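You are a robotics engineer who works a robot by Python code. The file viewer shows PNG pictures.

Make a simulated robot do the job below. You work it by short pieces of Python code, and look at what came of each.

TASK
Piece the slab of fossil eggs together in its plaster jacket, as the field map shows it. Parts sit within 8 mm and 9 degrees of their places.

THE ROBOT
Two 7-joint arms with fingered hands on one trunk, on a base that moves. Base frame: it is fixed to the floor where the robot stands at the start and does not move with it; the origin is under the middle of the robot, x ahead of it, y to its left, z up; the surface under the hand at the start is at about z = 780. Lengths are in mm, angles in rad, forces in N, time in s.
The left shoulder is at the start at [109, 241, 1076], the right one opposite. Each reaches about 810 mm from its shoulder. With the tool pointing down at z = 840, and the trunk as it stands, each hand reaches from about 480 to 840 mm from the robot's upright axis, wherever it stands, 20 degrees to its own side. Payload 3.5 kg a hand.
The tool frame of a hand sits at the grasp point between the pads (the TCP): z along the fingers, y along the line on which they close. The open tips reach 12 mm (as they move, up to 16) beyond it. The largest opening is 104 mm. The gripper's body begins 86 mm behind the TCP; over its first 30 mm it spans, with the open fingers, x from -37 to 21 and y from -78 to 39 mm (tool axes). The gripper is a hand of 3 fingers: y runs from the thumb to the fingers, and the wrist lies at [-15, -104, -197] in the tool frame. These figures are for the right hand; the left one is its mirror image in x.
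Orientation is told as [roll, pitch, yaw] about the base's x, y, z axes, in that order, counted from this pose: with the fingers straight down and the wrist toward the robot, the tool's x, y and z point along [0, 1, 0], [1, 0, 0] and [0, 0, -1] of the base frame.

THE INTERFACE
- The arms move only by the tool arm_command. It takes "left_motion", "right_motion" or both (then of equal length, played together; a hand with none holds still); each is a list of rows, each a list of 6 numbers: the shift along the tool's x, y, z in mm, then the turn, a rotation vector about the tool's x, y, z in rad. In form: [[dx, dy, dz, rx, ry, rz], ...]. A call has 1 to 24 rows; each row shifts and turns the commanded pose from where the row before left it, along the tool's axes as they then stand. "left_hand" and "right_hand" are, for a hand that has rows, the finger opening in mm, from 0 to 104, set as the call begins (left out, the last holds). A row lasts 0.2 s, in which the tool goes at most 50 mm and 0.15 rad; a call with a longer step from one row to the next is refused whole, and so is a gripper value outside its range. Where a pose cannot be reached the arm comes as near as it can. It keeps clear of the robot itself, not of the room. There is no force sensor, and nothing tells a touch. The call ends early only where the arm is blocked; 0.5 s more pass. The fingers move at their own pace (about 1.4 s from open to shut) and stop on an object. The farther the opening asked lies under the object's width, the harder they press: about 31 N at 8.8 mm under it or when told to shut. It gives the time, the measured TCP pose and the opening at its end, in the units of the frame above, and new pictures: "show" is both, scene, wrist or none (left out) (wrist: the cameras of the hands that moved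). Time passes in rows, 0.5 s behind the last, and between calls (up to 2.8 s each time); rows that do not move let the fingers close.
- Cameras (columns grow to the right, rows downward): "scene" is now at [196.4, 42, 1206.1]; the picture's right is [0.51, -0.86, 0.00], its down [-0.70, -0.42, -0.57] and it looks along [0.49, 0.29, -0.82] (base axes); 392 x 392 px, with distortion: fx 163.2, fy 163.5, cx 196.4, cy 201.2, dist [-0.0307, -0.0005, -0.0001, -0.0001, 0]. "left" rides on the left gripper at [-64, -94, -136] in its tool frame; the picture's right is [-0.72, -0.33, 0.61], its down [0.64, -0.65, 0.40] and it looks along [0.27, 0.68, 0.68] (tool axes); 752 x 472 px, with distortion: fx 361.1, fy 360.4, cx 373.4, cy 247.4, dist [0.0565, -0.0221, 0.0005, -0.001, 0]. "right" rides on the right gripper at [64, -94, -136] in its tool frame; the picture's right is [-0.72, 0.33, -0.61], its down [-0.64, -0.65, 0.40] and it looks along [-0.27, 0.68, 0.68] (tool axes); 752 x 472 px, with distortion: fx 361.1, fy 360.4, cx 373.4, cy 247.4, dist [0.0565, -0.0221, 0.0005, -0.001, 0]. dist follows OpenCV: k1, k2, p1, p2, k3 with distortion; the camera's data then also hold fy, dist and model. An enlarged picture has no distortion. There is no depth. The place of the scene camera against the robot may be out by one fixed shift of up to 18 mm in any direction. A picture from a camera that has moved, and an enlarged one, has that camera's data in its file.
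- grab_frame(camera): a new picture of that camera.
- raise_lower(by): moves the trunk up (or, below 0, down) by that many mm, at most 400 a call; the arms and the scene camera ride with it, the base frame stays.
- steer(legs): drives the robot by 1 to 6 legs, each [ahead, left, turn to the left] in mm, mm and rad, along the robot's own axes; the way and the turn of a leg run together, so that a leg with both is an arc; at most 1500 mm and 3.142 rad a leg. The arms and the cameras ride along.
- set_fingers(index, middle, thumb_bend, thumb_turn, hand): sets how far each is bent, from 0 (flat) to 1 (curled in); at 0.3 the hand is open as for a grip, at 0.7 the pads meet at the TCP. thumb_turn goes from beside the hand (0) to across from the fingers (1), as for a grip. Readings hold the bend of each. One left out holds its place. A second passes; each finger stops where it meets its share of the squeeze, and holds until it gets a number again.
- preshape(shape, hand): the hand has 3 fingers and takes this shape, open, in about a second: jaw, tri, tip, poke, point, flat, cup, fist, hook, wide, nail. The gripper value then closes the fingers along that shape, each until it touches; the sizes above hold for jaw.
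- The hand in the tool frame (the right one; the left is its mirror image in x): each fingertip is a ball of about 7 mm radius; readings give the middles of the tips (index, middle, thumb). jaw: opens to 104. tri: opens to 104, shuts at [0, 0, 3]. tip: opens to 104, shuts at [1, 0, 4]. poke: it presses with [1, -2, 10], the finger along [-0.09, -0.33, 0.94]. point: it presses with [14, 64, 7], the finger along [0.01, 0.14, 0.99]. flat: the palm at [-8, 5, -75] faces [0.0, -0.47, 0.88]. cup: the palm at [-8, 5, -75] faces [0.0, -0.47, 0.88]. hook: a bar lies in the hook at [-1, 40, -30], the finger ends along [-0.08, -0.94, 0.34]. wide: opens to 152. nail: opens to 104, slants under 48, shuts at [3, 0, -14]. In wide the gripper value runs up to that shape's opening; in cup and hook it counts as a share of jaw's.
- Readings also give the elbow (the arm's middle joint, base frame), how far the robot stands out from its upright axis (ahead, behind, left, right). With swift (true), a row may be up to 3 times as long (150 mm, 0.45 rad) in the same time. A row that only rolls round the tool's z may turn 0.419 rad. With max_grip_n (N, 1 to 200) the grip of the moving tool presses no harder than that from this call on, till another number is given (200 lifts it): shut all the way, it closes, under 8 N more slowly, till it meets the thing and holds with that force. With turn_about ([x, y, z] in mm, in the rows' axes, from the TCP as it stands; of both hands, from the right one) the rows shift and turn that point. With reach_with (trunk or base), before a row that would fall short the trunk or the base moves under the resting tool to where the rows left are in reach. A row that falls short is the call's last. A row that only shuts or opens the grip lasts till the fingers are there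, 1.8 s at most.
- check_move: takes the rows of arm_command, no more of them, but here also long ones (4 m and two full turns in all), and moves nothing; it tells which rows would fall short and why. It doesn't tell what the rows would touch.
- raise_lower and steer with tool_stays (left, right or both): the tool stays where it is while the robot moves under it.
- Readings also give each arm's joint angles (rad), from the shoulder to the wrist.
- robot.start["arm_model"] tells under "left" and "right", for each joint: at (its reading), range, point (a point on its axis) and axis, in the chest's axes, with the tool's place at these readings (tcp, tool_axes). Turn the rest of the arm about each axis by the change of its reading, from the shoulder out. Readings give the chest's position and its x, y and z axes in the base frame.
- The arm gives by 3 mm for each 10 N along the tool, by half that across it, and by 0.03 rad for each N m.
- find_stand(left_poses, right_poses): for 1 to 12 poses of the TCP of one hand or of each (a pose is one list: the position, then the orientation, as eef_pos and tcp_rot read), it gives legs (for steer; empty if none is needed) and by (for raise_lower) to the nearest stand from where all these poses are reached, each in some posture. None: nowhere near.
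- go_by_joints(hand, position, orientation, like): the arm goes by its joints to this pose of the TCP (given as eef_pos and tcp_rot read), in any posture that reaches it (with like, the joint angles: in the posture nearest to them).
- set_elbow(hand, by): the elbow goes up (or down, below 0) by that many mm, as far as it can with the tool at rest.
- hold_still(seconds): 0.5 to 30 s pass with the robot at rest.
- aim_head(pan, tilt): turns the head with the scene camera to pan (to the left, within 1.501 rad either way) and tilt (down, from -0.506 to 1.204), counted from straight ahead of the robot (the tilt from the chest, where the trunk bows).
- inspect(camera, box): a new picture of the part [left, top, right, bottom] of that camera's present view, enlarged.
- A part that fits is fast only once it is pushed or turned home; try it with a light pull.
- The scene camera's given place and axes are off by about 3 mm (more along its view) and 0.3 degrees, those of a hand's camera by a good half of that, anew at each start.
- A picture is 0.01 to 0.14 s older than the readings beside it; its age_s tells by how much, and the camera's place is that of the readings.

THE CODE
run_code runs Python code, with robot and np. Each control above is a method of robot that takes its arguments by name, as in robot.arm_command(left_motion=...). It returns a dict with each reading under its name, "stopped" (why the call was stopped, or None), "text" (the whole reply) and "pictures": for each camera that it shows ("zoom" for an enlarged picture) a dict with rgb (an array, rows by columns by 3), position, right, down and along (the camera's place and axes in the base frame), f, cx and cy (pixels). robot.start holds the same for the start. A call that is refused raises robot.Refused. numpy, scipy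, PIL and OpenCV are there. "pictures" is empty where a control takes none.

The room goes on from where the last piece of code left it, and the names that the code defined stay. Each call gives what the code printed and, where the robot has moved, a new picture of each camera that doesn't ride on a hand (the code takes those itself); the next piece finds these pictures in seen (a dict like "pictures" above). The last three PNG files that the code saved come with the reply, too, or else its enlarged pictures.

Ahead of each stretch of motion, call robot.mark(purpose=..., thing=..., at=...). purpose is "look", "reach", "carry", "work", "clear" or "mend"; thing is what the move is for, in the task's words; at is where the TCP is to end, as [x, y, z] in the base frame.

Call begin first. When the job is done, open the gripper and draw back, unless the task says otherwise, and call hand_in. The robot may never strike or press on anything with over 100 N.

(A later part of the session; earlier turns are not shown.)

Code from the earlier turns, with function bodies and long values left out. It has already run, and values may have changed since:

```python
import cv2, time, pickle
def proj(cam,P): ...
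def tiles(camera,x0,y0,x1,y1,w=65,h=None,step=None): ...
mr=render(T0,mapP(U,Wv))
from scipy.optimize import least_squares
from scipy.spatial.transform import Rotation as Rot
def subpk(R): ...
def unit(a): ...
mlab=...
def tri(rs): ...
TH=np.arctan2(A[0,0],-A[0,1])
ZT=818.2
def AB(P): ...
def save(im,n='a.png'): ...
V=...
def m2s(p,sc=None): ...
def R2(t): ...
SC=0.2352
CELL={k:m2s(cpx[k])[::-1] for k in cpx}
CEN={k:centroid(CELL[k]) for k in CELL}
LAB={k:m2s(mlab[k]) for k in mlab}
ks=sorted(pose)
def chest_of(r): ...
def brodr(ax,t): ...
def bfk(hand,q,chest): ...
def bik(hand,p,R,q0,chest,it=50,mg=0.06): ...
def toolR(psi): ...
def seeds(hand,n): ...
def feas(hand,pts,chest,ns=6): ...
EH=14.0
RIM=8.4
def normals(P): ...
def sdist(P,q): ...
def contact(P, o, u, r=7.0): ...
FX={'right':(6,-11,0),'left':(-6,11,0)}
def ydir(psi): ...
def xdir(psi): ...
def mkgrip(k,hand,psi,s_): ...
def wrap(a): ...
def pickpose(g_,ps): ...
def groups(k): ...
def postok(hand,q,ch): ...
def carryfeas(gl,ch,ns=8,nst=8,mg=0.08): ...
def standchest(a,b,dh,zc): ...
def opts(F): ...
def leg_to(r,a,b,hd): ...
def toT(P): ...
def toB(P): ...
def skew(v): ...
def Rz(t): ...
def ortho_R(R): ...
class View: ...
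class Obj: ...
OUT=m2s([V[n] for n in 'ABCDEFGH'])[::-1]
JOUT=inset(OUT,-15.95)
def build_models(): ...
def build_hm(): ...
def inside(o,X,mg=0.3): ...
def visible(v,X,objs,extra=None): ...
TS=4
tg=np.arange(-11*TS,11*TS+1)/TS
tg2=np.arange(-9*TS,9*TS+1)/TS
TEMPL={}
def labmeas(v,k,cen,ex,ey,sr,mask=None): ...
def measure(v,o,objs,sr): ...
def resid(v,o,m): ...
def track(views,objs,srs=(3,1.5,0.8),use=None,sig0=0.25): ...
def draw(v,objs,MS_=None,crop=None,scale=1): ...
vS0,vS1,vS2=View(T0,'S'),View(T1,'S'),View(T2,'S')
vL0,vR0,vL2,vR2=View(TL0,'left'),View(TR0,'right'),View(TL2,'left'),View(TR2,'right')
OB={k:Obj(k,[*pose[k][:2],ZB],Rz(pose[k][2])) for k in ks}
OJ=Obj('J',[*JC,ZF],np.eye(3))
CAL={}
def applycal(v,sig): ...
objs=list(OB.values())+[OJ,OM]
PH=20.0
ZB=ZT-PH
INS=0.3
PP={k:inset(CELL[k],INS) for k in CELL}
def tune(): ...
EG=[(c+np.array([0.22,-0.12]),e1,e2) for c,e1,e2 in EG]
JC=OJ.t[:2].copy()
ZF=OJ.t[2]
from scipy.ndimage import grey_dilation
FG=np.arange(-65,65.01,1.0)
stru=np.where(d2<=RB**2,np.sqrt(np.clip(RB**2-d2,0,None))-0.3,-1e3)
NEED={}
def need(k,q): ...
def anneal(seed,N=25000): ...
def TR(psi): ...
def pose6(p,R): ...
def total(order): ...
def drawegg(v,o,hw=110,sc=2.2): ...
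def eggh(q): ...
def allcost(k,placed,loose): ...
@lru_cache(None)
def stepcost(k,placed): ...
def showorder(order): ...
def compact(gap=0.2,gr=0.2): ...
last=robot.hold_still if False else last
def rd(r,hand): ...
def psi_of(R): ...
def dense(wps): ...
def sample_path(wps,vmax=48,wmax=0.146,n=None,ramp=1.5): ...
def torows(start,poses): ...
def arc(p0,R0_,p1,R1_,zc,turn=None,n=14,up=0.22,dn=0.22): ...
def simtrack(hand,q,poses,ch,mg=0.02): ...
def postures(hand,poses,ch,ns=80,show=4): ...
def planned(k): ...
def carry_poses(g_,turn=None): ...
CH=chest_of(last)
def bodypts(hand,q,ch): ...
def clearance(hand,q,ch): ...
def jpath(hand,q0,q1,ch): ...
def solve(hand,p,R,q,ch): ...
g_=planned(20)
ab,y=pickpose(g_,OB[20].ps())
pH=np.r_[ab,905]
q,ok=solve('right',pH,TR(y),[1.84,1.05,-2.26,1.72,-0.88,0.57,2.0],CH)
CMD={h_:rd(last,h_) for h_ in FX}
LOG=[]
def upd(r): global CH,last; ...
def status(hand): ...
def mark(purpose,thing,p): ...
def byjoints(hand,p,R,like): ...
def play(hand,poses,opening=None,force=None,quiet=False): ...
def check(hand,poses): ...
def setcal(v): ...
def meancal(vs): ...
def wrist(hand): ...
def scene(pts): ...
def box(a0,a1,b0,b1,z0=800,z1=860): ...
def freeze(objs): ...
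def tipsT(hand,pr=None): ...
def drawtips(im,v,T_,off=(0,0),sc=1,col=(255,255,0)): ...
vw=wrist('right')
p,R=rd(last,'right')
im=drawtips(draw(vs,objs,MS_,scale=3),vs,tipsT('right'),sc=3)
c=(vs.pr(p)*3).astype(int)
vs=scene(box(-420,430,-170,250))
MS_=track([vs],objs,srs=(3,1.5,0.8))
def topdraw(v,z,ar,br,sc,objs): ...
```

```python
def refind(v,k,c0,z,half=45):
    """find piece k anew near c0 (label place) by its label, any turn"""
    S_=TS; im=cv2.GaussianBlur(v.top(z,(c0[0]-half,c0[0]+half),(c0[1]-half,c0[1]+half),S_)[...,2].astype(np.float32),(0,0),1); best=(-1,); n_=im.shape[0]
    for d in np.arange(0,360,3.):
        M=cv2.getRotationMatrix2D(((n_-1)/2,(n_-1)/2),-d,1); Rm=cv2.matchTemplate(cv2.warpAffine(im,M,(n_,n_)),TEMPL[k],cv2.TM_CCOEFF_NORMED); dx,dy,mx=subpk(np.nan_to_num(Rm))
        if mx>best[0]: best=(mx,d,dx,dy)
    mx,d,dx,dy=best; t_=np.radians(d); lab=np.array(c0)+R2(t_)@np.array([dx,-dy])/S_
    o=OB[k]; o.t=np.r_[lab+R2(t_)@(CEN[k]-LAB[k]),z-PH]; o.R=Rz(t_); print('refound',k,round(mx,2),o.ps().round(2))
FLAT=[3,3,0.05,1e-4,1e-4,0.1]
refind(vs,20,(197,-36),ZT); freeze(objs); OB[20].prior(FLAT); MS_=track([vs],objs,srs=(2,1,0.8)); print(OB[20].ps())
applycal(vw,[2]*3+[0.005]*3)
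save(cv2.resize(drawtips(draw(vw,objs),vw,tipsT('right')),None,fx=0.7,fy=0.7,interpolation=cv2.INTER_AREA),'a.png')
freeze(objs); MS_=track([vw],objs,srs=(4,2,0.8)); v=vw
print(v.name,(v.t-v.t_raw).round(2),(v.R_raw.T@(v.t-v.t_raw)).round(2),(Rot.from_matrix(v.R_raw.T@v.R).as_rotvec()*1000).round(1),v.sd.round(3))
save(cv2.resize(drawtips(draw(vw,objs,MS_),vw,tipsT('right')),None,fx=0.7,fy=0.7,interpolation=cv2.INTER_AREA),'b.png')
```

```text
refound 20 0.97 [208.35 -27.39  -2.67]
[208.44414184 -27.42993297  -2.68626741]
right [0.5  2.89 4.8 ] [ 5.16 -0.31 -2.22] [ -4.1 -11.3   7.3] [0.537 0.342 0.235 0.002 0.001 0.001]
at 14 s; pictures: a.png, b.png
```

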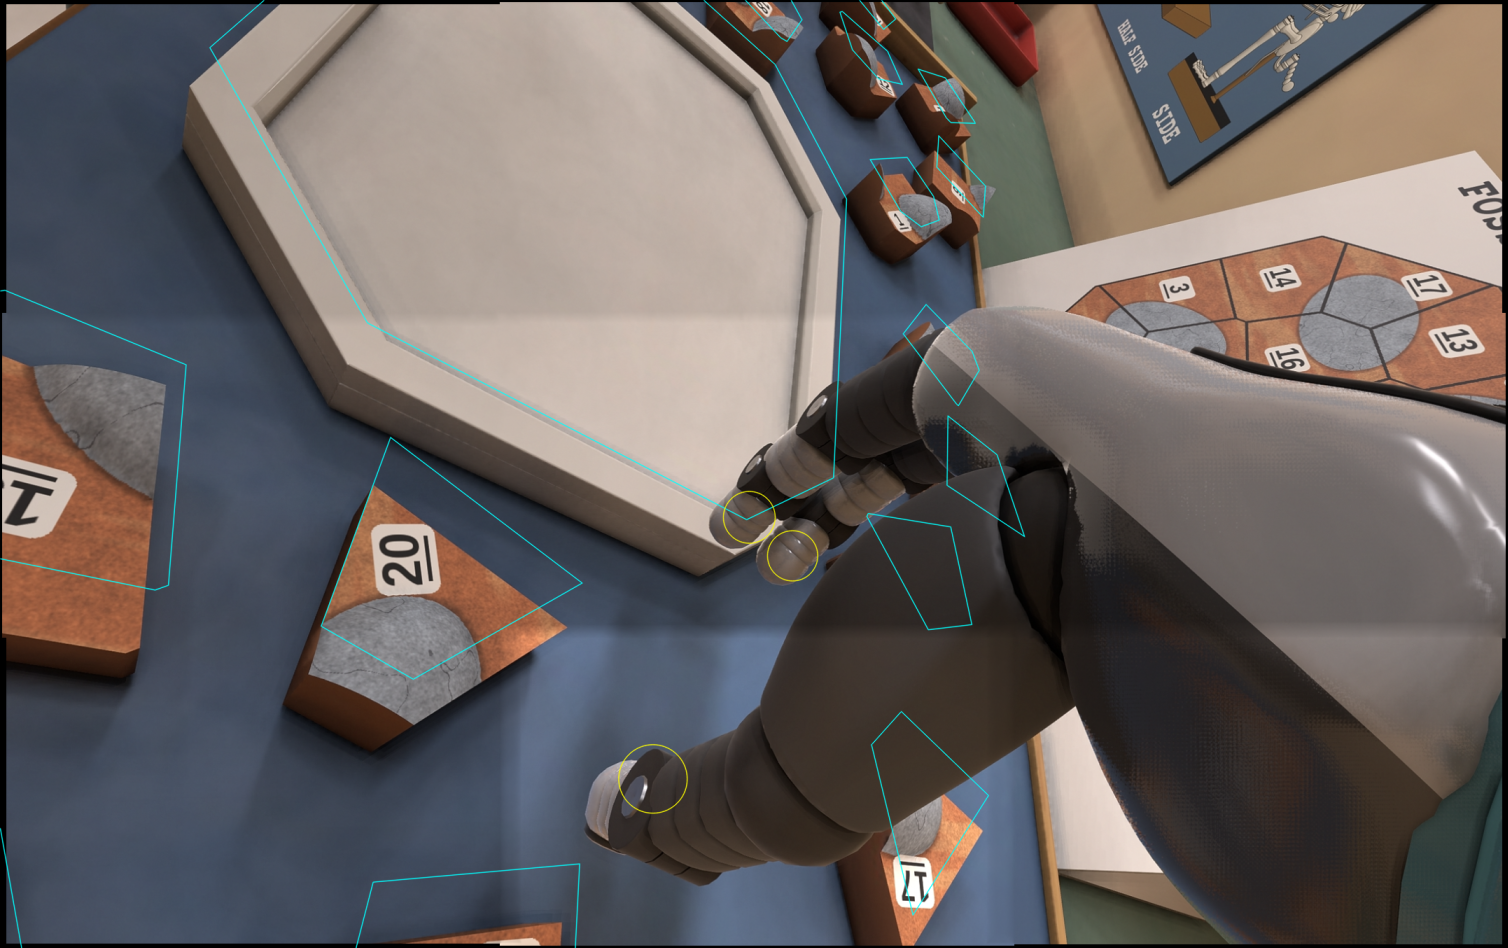

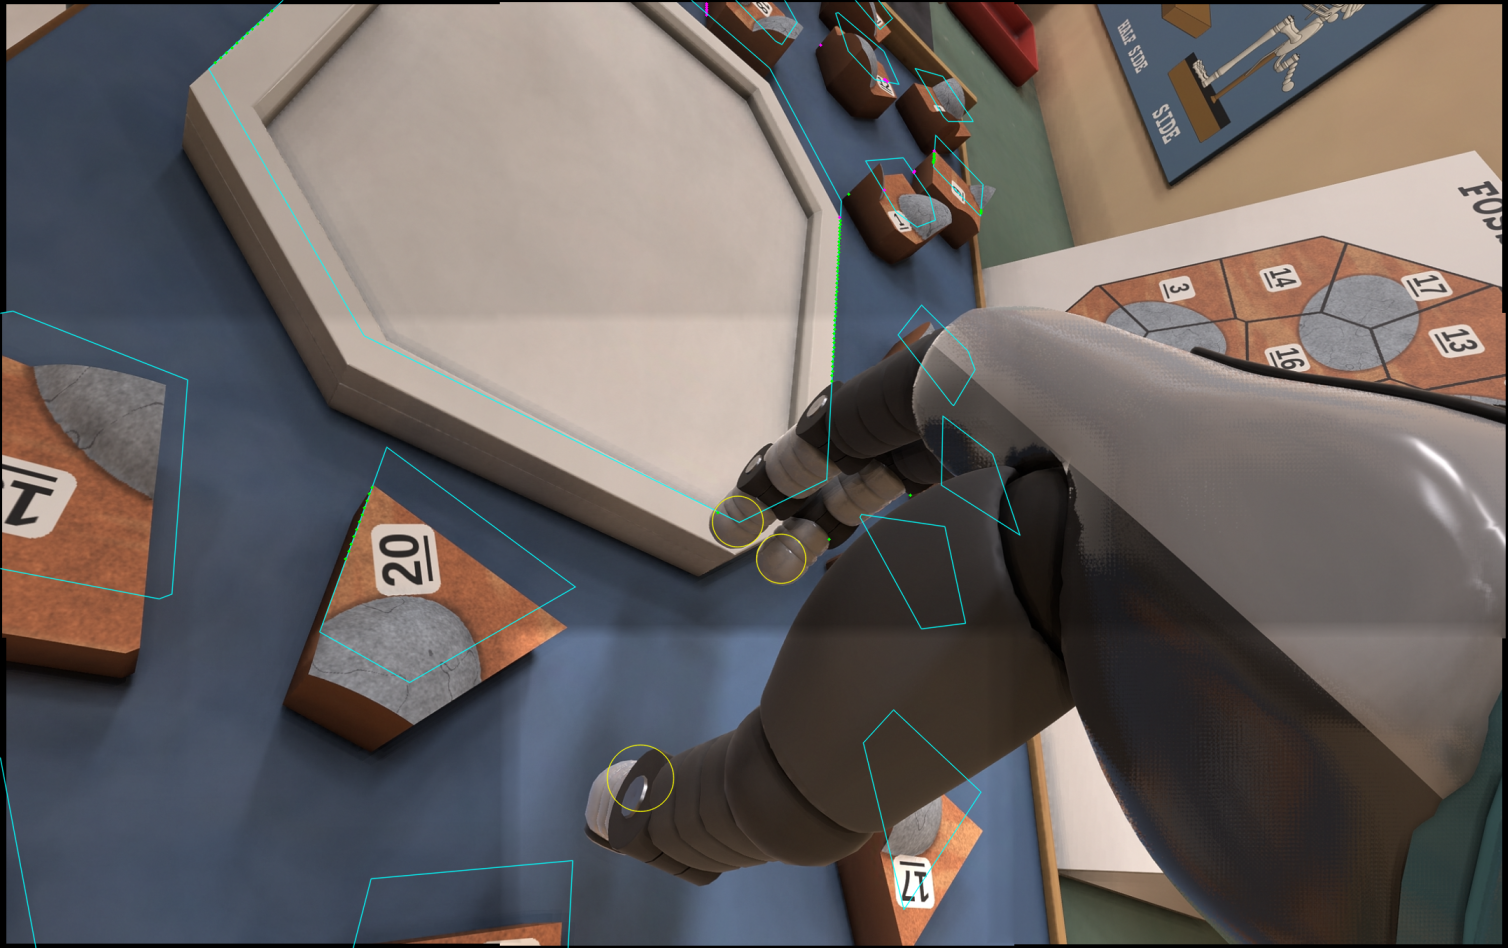

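```python
def corner(k,name): 
    i=np.argmin(np.linalg.norm(CELL[k]-m2s(V[name]),axis=1)); return OB[k].w(np.r_[PP[k][i]-CEN[k],PH])
def jc(name): i=np.argmin(np.linalg.norm(OUT-m2s(V[name]),axis=1)); return OJ.w(np.r_[JOUT[i],RIM])
X3=np.array([jc('D'),jc('E'),jc('A'),jc('H'),corner(20,'r4'),corner(20,'r3'),corner(17,'a1')])
u2=np.array([(348,365),(190,86),(840,217),(770,85),(567,628),(373,486),(983,831)])/0.7
applycal(vw,[2]*3+[0.005]*3); print((vw.pr(X3)*0.7).round(0))
def pnp(v,X3,u2):
    t0,R0_=v.t.copy(),v.R.copy()
    def f(x): v.t=t0+x[:3]; v.R=Rot.from_rotvec(x[3:]/1000).as_matrix()@R0_; return (v.pr(X3)-u2).ravel()
    s_=least_squares(f,np.zeros(6)); print(f(s_.x).round(1)); return s_.x
print(pnp(vw,X3,u2).round(1))
vw.prior([3]*3+[0.01]*3); MS_=track([vw],objs,srs=(2,0.8)); v=vw
print(v.name,(v.t-v.t_raw).round(2),(v.R_raw.T@(v.t-v.t_raw)).round(2),(Rot.from_matrix(v.R_raw.T@v.R).as_rotvec()*1000).round(1),v.sd.round(3))
save(cv2.resize(drawtips(draw(vw,objs,MS_),vw,tipsT('right')),None,fx=0.7,fy=0.7,interpolation=cv2.INTER_AREA),'b.png')
c=robot.grab_frame(camera='right')['pictures']['right']; print(toT(c['position']),vw.t_raw,c['age_s']); save(c['rgb'],'c.png')
```

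```text
[[367. 323.]
 [210.  48.]
 [846. 199.]
 [775.  64.]
 [582. 583.]
 [390. 437.]
 [913. 915.]]
[ 12.5  -8.9  -6.2  45.  -20.6 -35.2 -41.5 -20.   31.7 -56.1  20.8 -29.9
 -32.7  87.7]
[   5.6   10.2    3.2 -100.3   48.1  -45.9]
right [ 4.84 11.17  0.54] [8.58 8.43 1.94] [ 16.9 -40.6 104.1] [0.478 0.671 0.345 0.002 0.001 0.001]
[289.87574148 -59.8152531  994.3       ] [289.87574148 -59.8152531  994.3       ] 0.047
at 14 s; pictures: b.png, c.png
```

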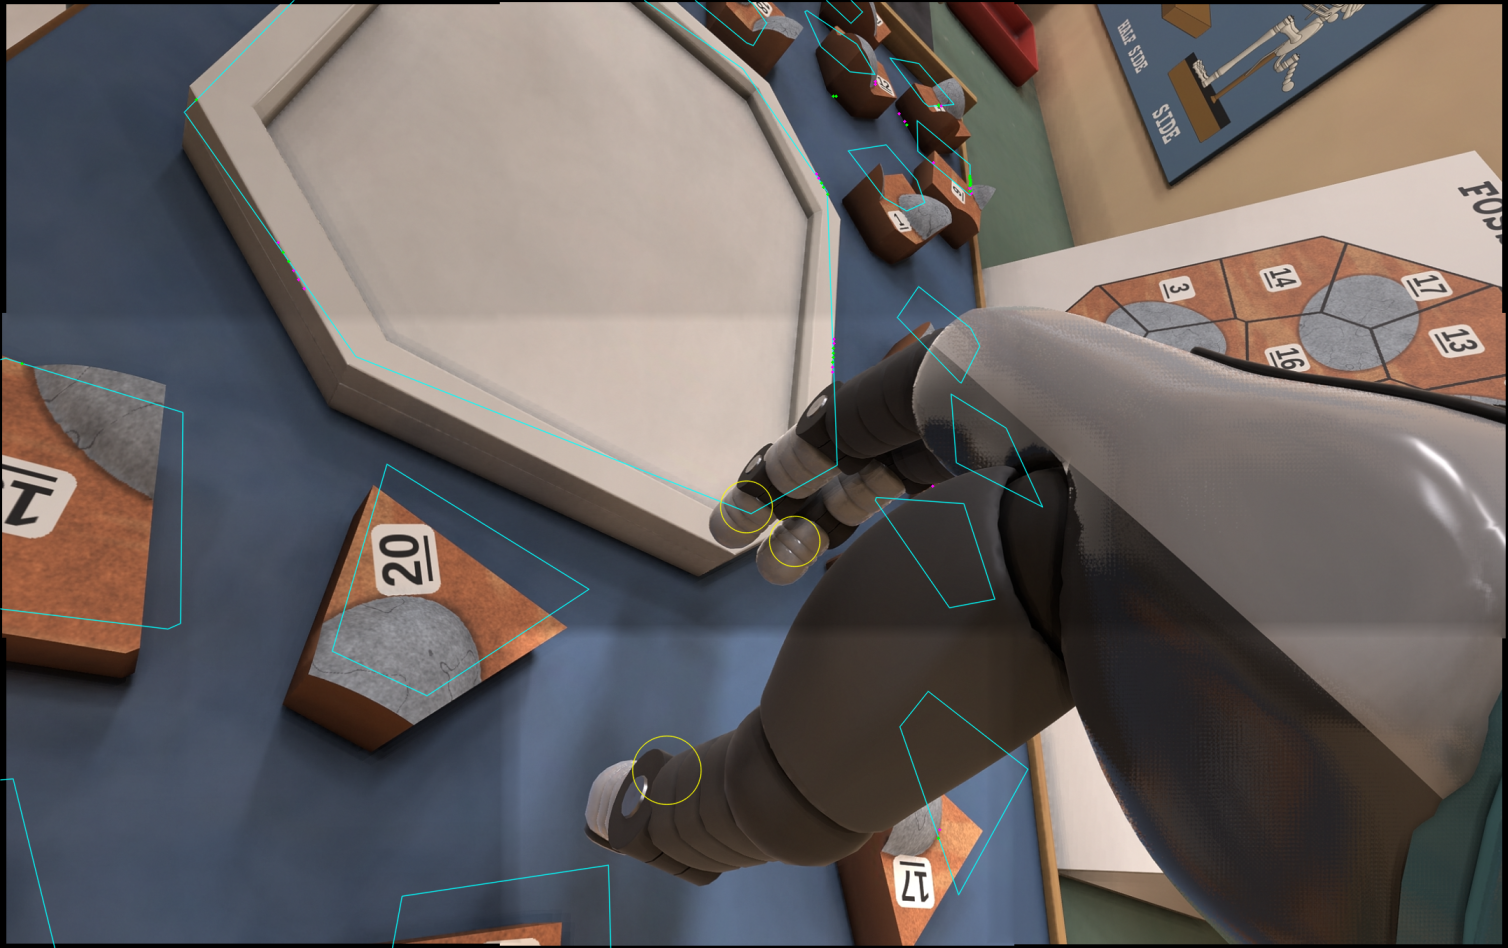

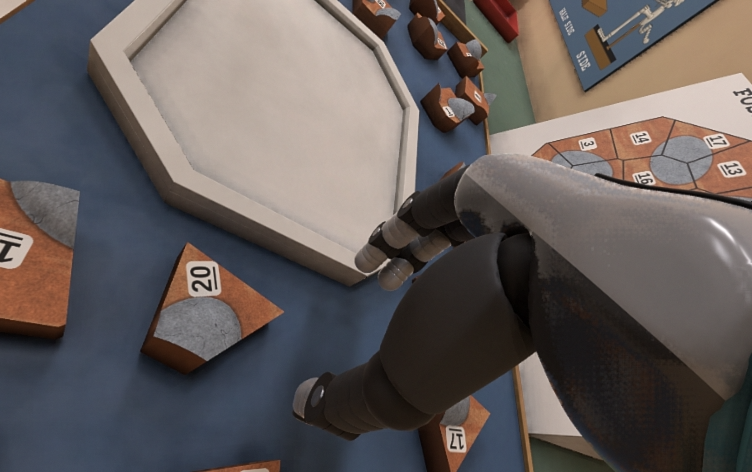

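```python
X3[-1]=corner(17,'l3'); applycal(vw,[2]*3+[0.005]*3); print((vw.pr(X3)*0.7).round(0))
print(pnp(vw,X3,u2).round(1))
vw.prior([3]*3+[0.01]*3); MS_=track([vw],objs,srs=(2,0.8)); v=vw
print(v.name,(v.t-v.t_raw).round(2),(v.R_raw.T@(v.t-v.t_raw)).round(2),(Rot.from_matrix(v.R_raw.T@v.R).as_rotvec()*1000).round(1),v.sd.round(3))
save(cv2.resize(drawtips(draw(vw,objs,MS_),vw,tipsT('right')),None,fx=0.7,fy=0.7,interpolation=cv2.INTER_AREA),'b.png')
```

```text
[[367. 323.]
 [210.  48.]
 [846. 199.]
 [775.  64.]
 [582. 583.]
 [390. 437.]
 [988. 795.]]
[ 1.8  1.9 -0.6  0.4  1.3  3.  -1.4 -2.7  1.1 -0.1 -2.  -2.6 -0.3  0.4]
[-11.3  -1.    4.5  -0.6   1.7   0.5]
right [-10.79   0.64   2.41] [ 3.09 -9.46  4.86] [ 1.6 -1.   1. ] [0.049 0.075 0.084 0.    0.    0.   ]
at 14 s; pictures: b.png
```

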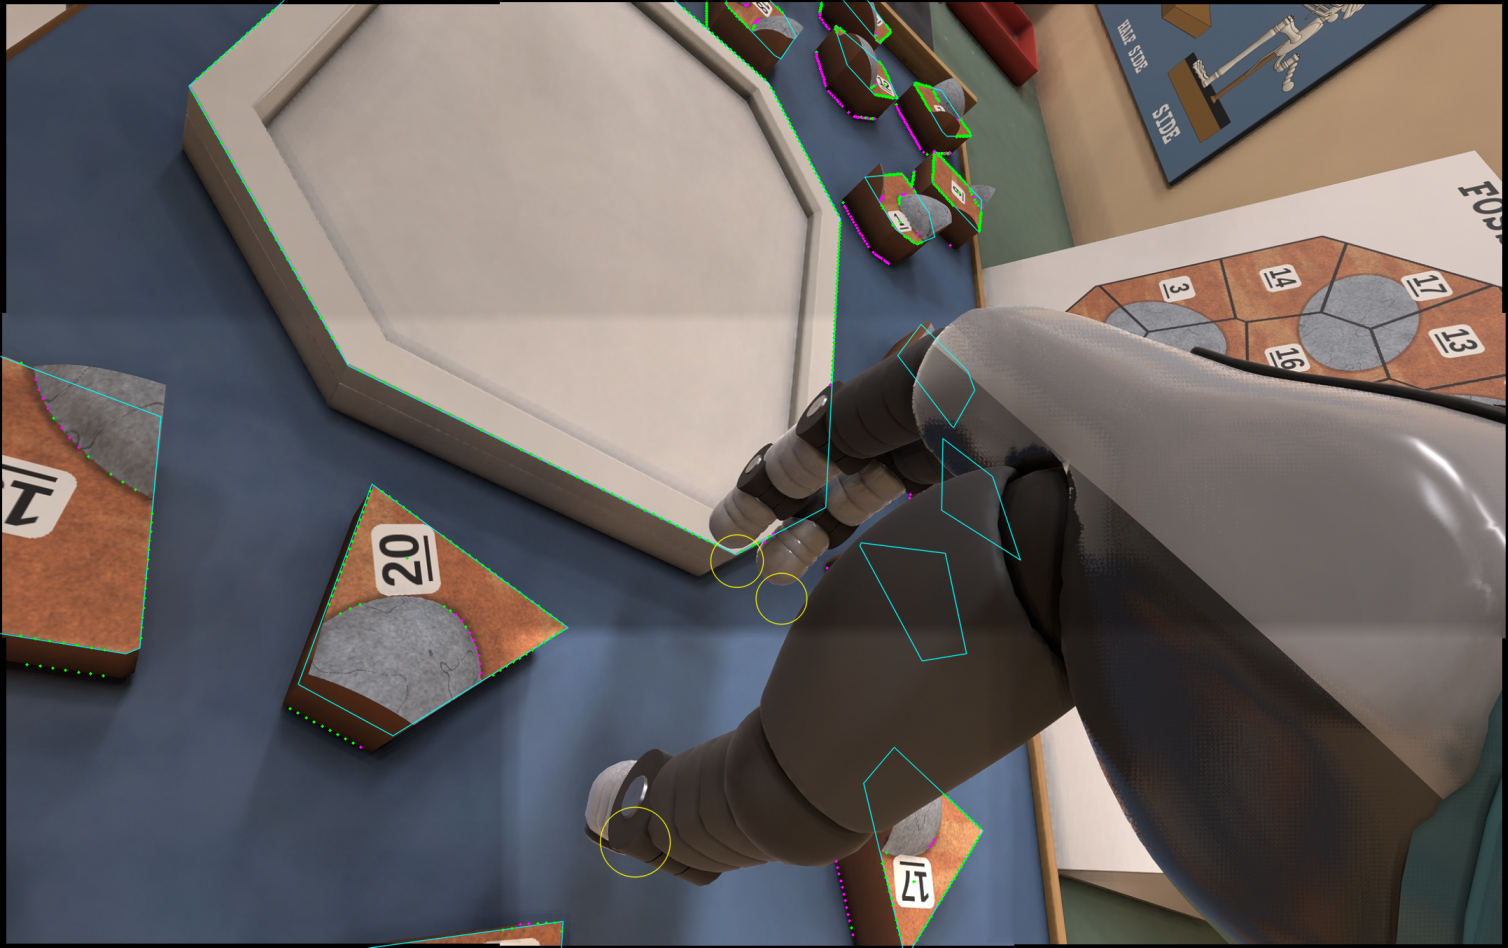

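```python
vs=scene(box(160,400,-60,120,820,1020)+box(-150,150,-130,100)); freeze(objs); MS_=track([vs],objs,srs=(3,1.5,0.8)); print(vs.t-vs.t_raw)
def crop(v,X_,hw,sc,T_=None):
    c=v.pr(np.array(X_,float)); off=np.round(c-hw); im=cv2.resize(cv2.getRectSubPix(v.img,(2*hw,2*hw),tuple(off+hw-0.5)),None,fx=sc,fy=sc,interpolation=cv2.INTER_CUBIC)
    im=(255*(im/255.)**0.75).astype(np.uint8)
    if T_ is not None: drawtips(im,v,T_,off,sc)
    return im,off
p,R=rd(last,'right'); T_=tipsT('right'); dT=np.array([-10.8,0.6,2.4])
i1,o1=crop(vs,p,100,8,T_); drawtips(i1,vs,T_+dT,o1,8,(0,255,255)); save(i1,'a.png')
i2,o2=crop(vw,p+dT,320,2.2,T_); drawtips(i2,vw,T_+dT,o2,2.2,(0,255,255)); save(i2,'b.png')
im=draw(vs,objs,None,scale=1.2); cc=vs.pr(vw.t)*1.2; cv2.circle(im,tuple(cc.astype(int)),5,(0,255,255),1); cc=vs.pr(vw.t_raw)*1.2; cv2.circle(im,tuple(cc.astype(int)),5,(255,255,0),1); save(im,'c.png')
```

```text
[3.69563757 6.3820583  0.46946111]
at 14 s; pictures: a.png, b.png, c.png
```

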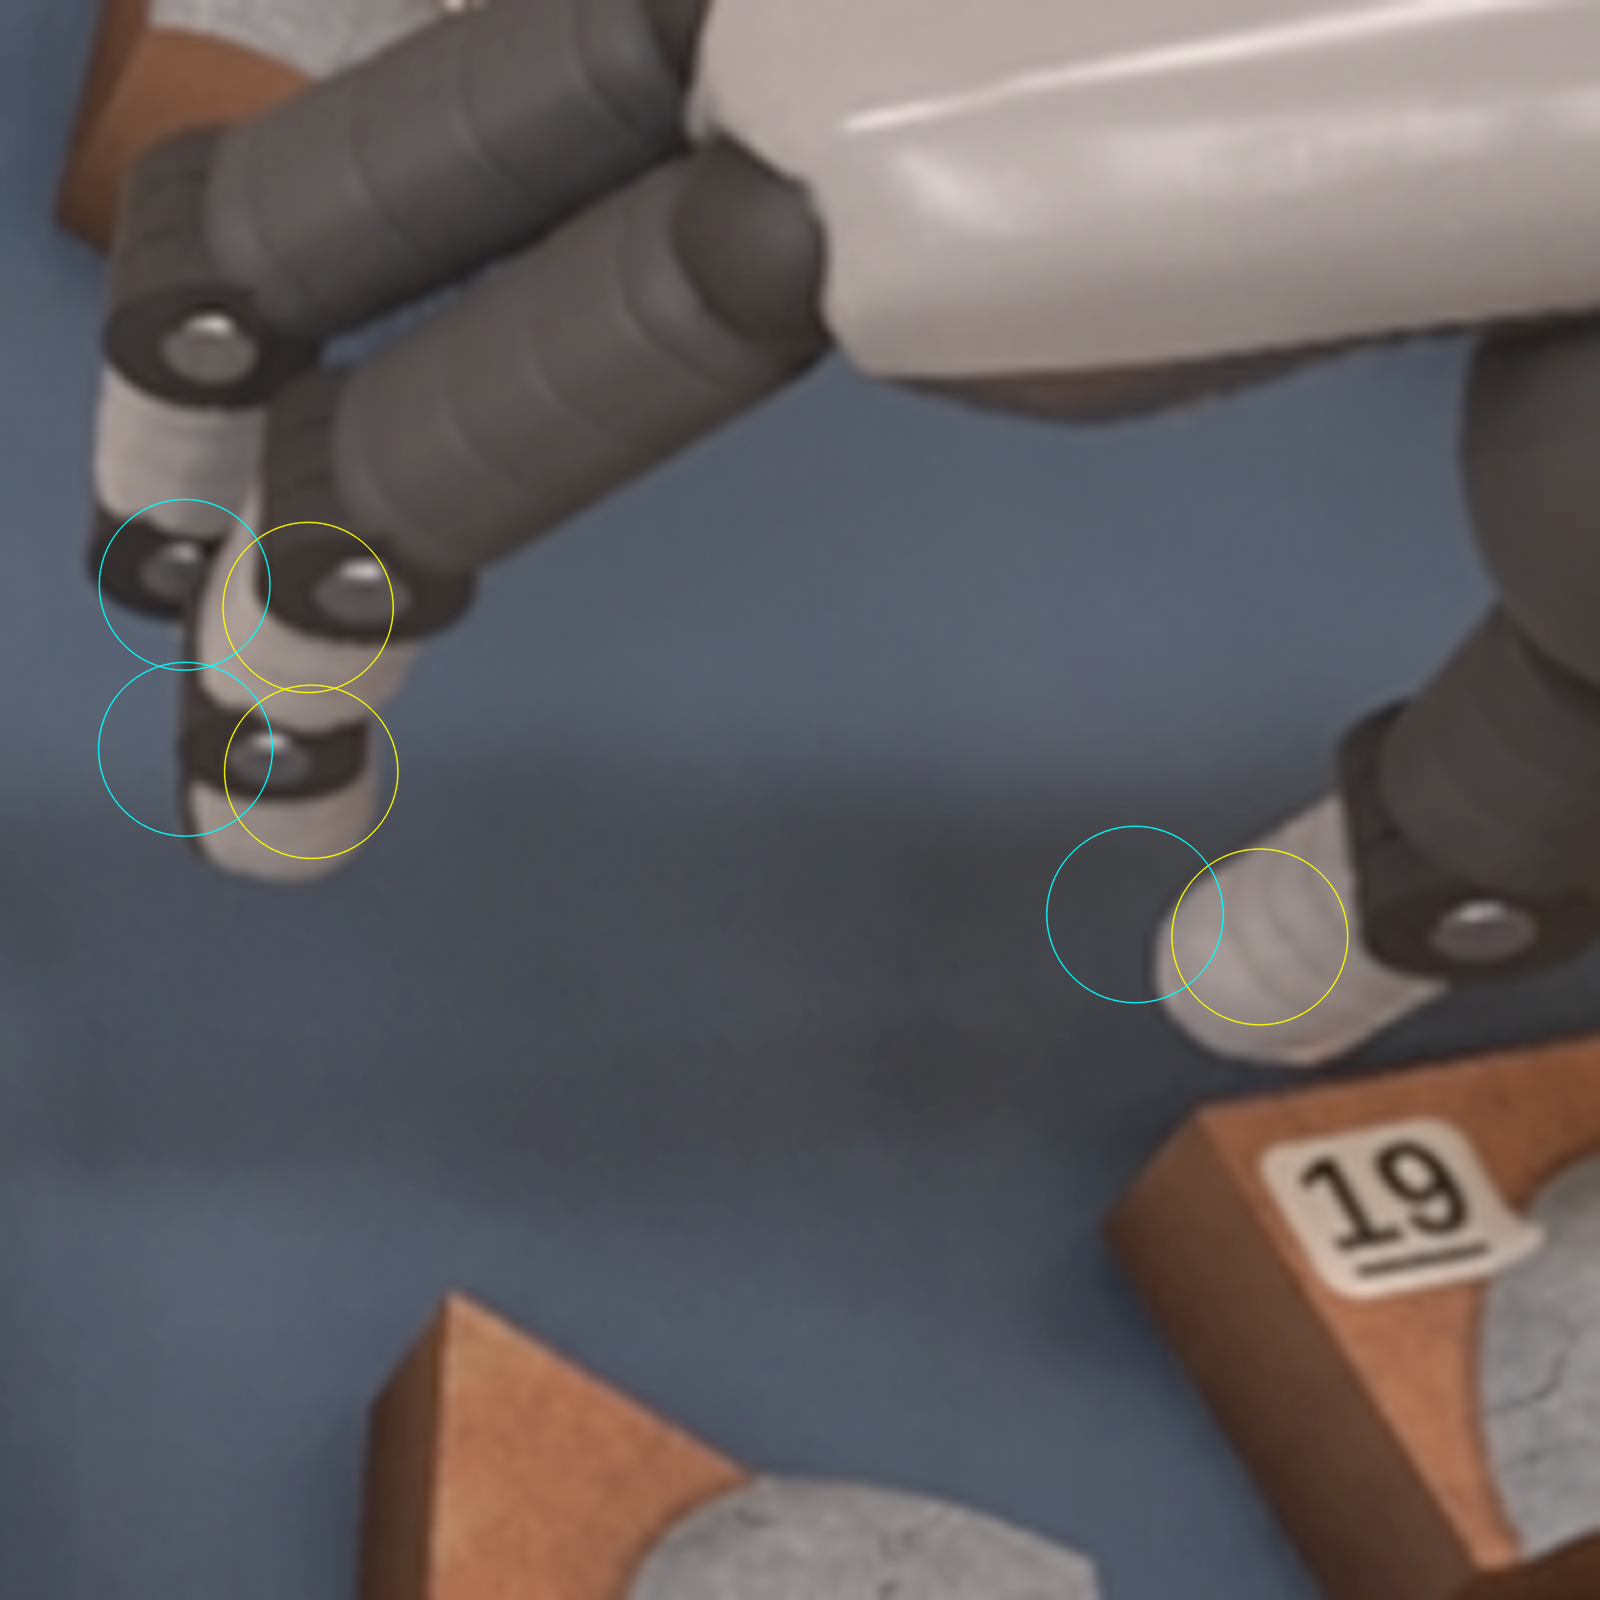

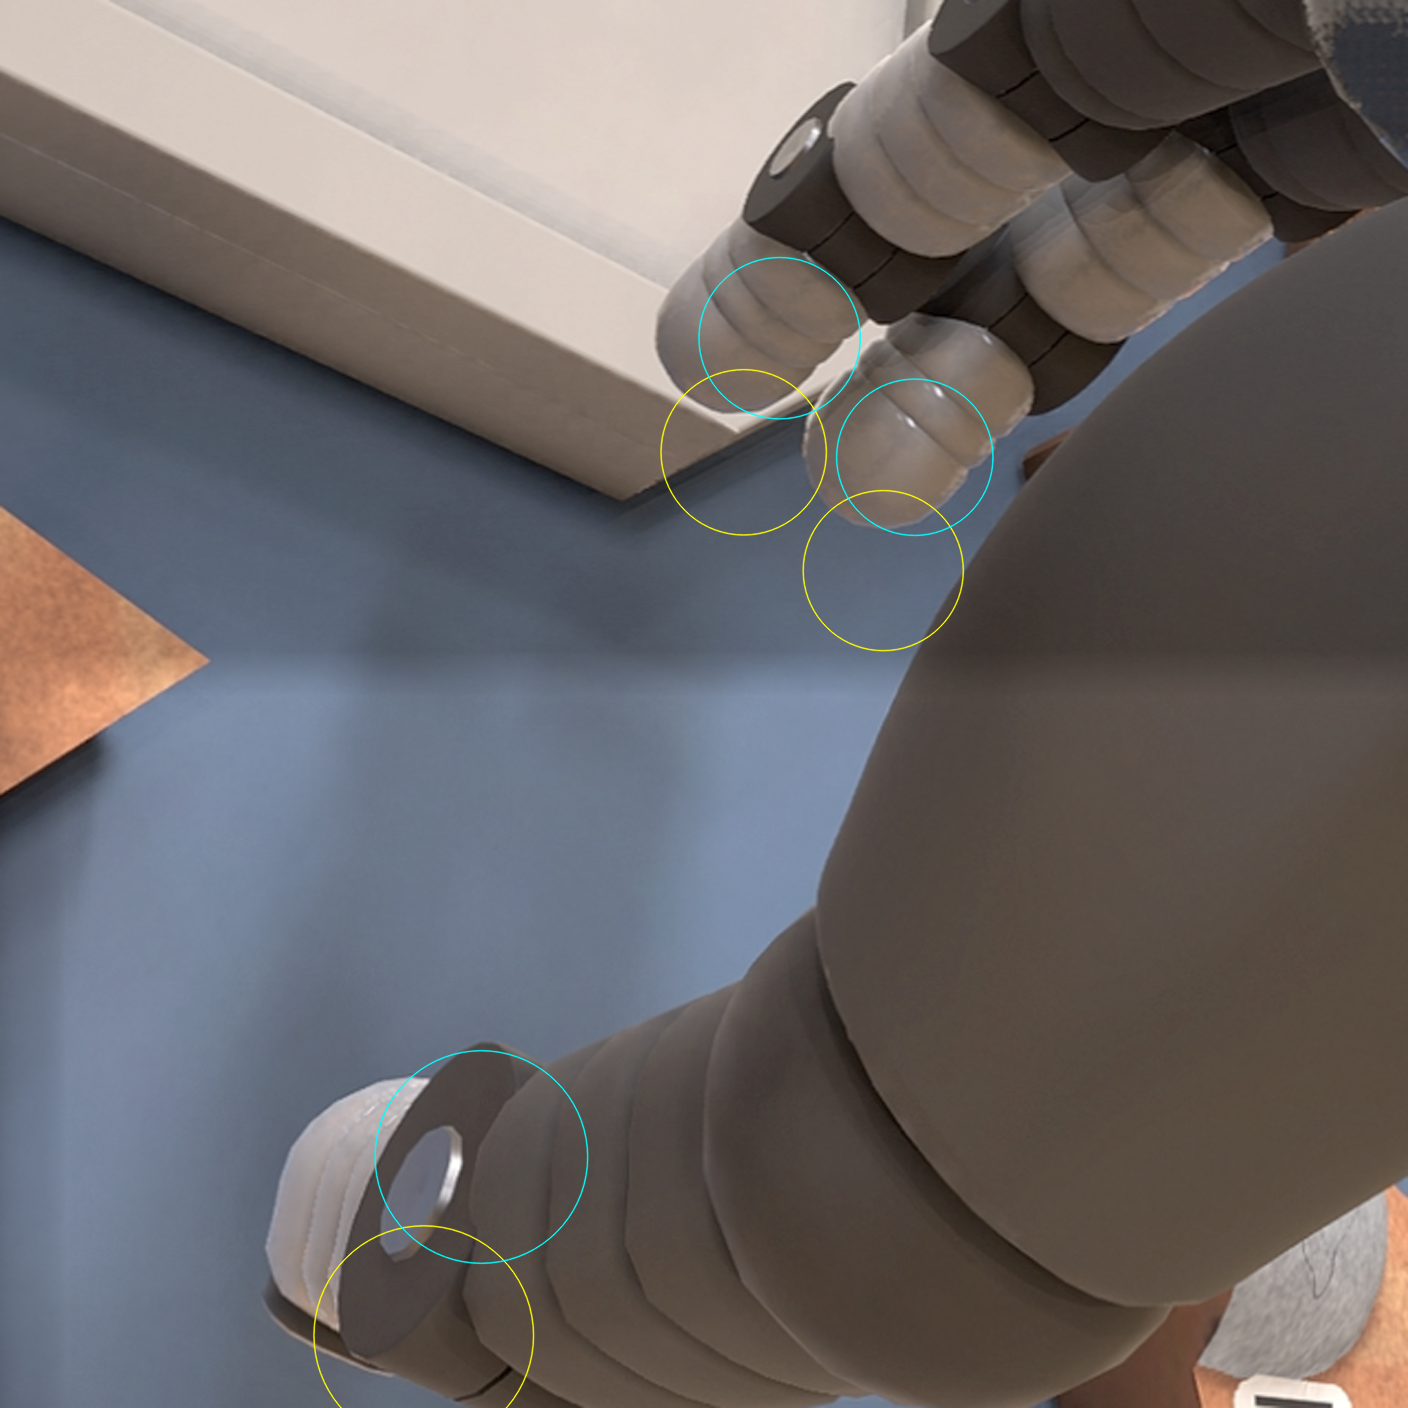

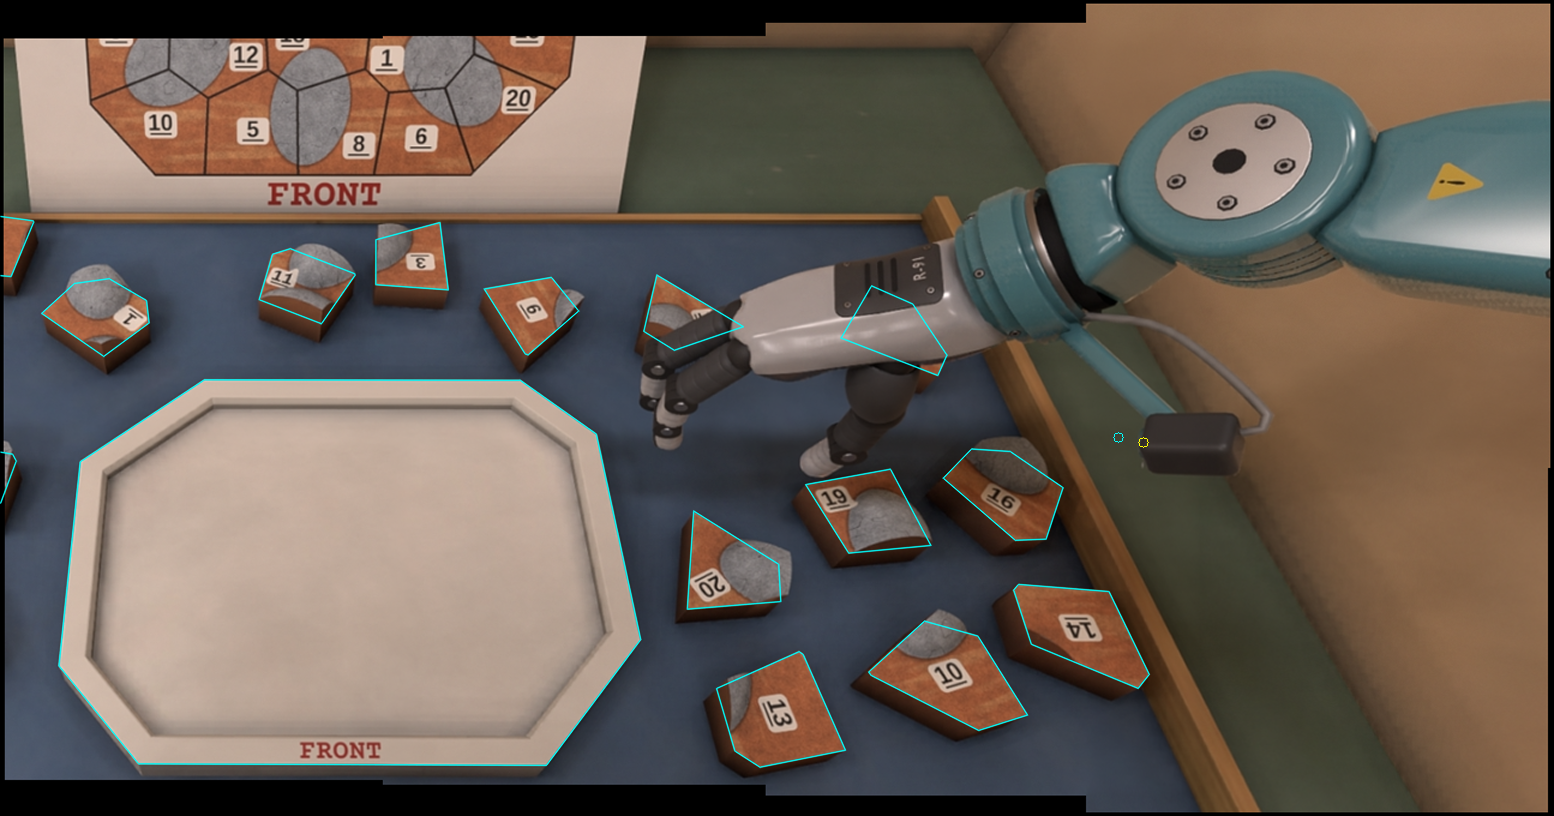

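```python
VIEWS=[vS0,vS1,vS2,vs,vL0,vL2,vR0,vR2,vw]
head={id(vS0):-0.002,id(vS1):-0.002,id(vS2):0.228,id(vs):0.228}
def rayv(v,uv): return unit(v.R@np.r_[(np.array(uv)-v.c)/v.f,1])
u_s=o1+(np.array([280,790])+0.5)/8-0.5; u_w=o2+(np.array([738,332])+0.5)/2.2-0.5; u_m=o2+(np.array([884,447])+0.5)/2.2-0.5
rs=[(vs.t,rayv(vs,u_s)),(vw.t,rayv(vw,u_w))]; Xi=tri(rs); print('index tip',Xi,'read',T_[0],'miss',[np.linalg.norm(np.cross(Xi-p_,d_)) for p_,d_ in rs])
CEN0=np.array([0,0,820.])
def gfit(usetip=True):
    def f(x,show=False):
        s_=1+x[0]/100; t_=x[1:4]; Rg=Rot.from_rotvec(x[4:7]/1000).as_matrix(); mt={'S':x[7:13],'left':x[13:19],'right':x[19:25]}; sh=x[25:28]; r=[]
        tr=lambda P: CEN0+t_+s_*Rg@(P-CEN0)
        for v in VIEWS:
            m=mt[v.name]; pp=v.t_raw+v.R_raw@m[:3]+(Rz(head[id(v)]-TH)@sh if v.name=='S' else 0); RR=v.R_raw@Rot.from_rotvec(m[3:]/1000).as_matrix()
            e=np.r_[tr(v.t)-pp,Rot.from_matrix(Rg@v.R@RR.T).as_rotvec()*1000]; r+=list(e/[.7,.7,.7,1.5,1.5,1.5])
            if show: print(v.name,e.round(1))
        r+=list(x[7:13]/[3,3,6,5,5,5])+list(x[13:19]/[1.7,1.7,4,3,3,3])+list(x[19:25]/[1.7,1.7,4,3,3,3])+list(sh/9)+list(x[4:6]/0.5)
        if usetip: r+=list((tr(Xi)-T_[0])/1.5)
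        if show: print('tip',(tr(Xi)-T_[0]).round(1))
        return np.array(r)
    s_=least_squares(f,np.zeros(28)); f(s_.x,True); x=s_.x; sd=np.sqrt(np.diag(np.linalg.inv(s_.jac.T@s_.jac)))
    print('cost',s_.cost,'scale %',x[0].round(2),sd[0].round(2),'t',x[1:4].round(1),sd[1:4].round(1),'rot',x[4:7].round(1),'\nS',x[7:13].round(1),'L',x[13:19].round(1),'R',x[19:25].round(1),'shift',x[25:].round(1)); return x
gx=gfit(False); gx=gfit(True)
```

```text
index tip [174.20264054  28.6500729  861.68500921] read [180.26963255  34.92159938 855.04910848] miss [np.float64(0.1452122541849728), np.float64(0.1452122541849574)]
S [-0.2 -0.1 -0.   0.2  0.  -0.1]
S [ 0.2  0.3 -0.3  0.3  0.4  0.2]
S [-0.2 -0.3 -0.1  0.2 -0.4 -0.2]
S [ 0.3  0.1  0.4 -0.5  0.2 -0.1]
left [ 0.8 -0.6 -0.   0.3  1.2 -0.9]
left [-1.   0.5  0.  -1.  -1.1  1.2]
right [-0.1  0.  -0.1 -0.7 -0.9 -0.9]
right [ 0.5 -0.1 -0.2 -0.3 -0.   1.3]
right [-0.3  0.1  0.3 -0.8  1.1 -0.1]
tip [-0.6 -0.4 -1.1]
cost 11.445681195815249 scale % 1.45 0.16 t [ 3.   5.4 -8.4] [0.6 0.7 1.7] rot [ 0.3 -0.1  0.3] 
S [ 2.4 -0.5  1.9  3.2  0.7  2.7] L [-0.6 -0.1  4.4 -3.7  1.6  0.7] R [ 2.1  0.8  6.9  0.9 -0.7 -0.5] shift [3.4 6.1 0.3]
S [-0.2 -0.1 -0.   0.2  0.  -0.1]
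S [ 0.2  0.3 -0.3  0.3  0.4  0.2]
S [-0.2 -0.3 -0.1  0.2 -0.4 -0.2]
S [ 0.3  0.1  0.4 -0.5  0.2 -0.1]
left [ 0.8 -0.6  0.   0.3  1.2 -0.9]
left [-1.   0.5  0.  -1.  -1.1  1.2]
right [-0.   0.1 -0.1 -0.7 -0.9 -0.9]
right [ 0.5 -0.1 -0.2 -0.3 -0.   1.3]
right [-0.2  0.1  0.4 -0.8  1.1 -0.1]
tip [-0.5 -0.4 -0.5]
cost 11.679584217794126 scale % 1.44 0.15 t [ 3.1  5.4 -7.8] [0.6 0.6 1.1] rot [ 0.3 -0.1  0.4] 
S [ 2.5 -0.6  1.8  3.2  0.7  2.6] L [-0.8 -0.4  4.  -3.7  1.5  0.7] R [ 2.5  0.7  6.5  0.9 -0.7 -0.5] shift [3.4 6.1 0.7]
at 14 s; pictures: none, as the robot has not moved
```

```python
SHIFT=np.zeros(3); TOT=1.0; WALLS=np.array([-407.5,419.2])
def rescale(x):
    global SC,PH,RIM,EH,INS,OUT,JOUT,EG,ZB,ZT,ZF,JC,SHIFT,TOT,WALLS
    s_=1+x[0]/100; t_=x[1:4]; Rg=Rot.from_rotvec([0,0,x[6]/1000]).as_matrix(); tr=lambda P: CEN0+t_+s_*Rg@(P-CEN0)
    for b in objs+VIEWS: b.t=tr(b.t); b.R=Rg@b.R
    ZB=tr(np.array([0,0,ZB]))[2]; WALLS=WALLS*s_+t_[0]; TOT*=s_
    SC*=s_; PH*=s_; RIM*=s_; EH*=s_; INS*=s_; OUT=OUT*s_; JOUT=JOUT*s_; EG=[(c*s_,e1/s_,e2/s_) for c,e1,e2 in EG]; ZT=ZB+PH; ZF=OJ.t[2]; JC=OJ.t[:2].copy()
    for k in ks:
        for D in(CELL,CEN,LAB,PP): D[k]=D[k]*s_
        A_,B_=np.meshgrid(tg,-tg2); TEMPL[k]=cv2.remap(mr,(mlab[k][0]+A_/SC).astype(np.float32),(mlab[k][1]-B_/SC).astype(np.float32),cv2.INTER_LINEAR)[2*TS:-2*TS,int(1.5*TS):-int(1.5*TS),2].astype(np.float32)
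        q=np.stack(np.meshgrid(FG,FG,indexing='ij'),-1)+CEN[k]; NEED[k]=grey_dilation(np.where(sdist(PP[k],q)<0.5,PH+eggh(q),-1e3),structure=stru)
    build_models(); build_hm(); tune(); setmounts(x)
def setmounts(x):
    global SHIFT
    for nm,i in(('S',7),('left',13),('right',19)): CAL[nm]=(x[i:i+3].copy(),Rot.from_rotvec(x[i+3:i+6]/1000).as_matrix())
    SHIFT=x[25:28].copy()
def applycal(v,sig):
    v.t=v.t_raw+v.R_raw@CAL[v.name][0]+(Rz(last['robot x, y, heading'][2]-TH)@SHIFT if v.name=='S' else 0); v.R=v.R_raw@CAL[v.name][1]; v.prior(sig)
rescale(gx); print(ZB,ZT,ZF,PH,RIM,JC,WALLS,np.ptp(OUT,axis=0))
Xi=CEN0+gx[1:4]+(1+gx[0]/100)*(Xi-CEN0)
freeze(objs); applycal(vw,[2]*3+[.004]*3); applycal(vs,[2]*3+[.004]*3); a0=[vw.t.copy(),vs.t.copy()]
OB[20].prior(FLAT); MS_=track([vw,vs],objs,srs=(2,0.8)); print(vw.t-a0[0],vs.t-a0[1],OB[20].ps())
# triangulate the thumb's and index's joint caps, to learn the fingers' shape
p,R=rd(last,'right')
def tri2(a,b):
    rs=[(vs.t,rayv(vs,o1+(np.array(a)+.5)/8-.5)),(vw.t,rayv(vw,o2+(np.array(b)+.5)/2.2-.5))]; X_=tri(rs); return (R.T@(X_-p)).round(1),round(np.linalg.norm(np.cross(X_-rs[0][0],rs[0][1])),2)
print('thumb cap',tri2((1483,930),(422,1192)),'index cap',tri2((272,758),(795,147)),'index tip',tri2((280,790),(738,332)))
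print('thumb end',tri2((1250,970),(372,1190)))
```

```text
790.1084887057051 810.3958070123736 802.9273643029215 20.287318306668464 8.520673688800755 [  7.68930062 -12.42881391] [-410.29307463  428.28322757] [269.59411551 199.33264028]
[-0.20249567  0.05026598  0.3959872 ] [0.21358321 0.13953581 0.33893718] [214.50192973 -22.27381066  -2.68595818]
thumb cap (array([  9.5, -44.9, -18.1]), np.float64(0.13)) index cap (array([ 15.4,  42.5, -11.5]), np.float64(0.13)) index tip (array([ 6.5, 37.5,  3.9]), np.float64(0.14))
thumb end (array([  2.1, -37.6,   4. ]), np.float64(0.79))
at 14 s; pictures: none, as the robot has not moved
```

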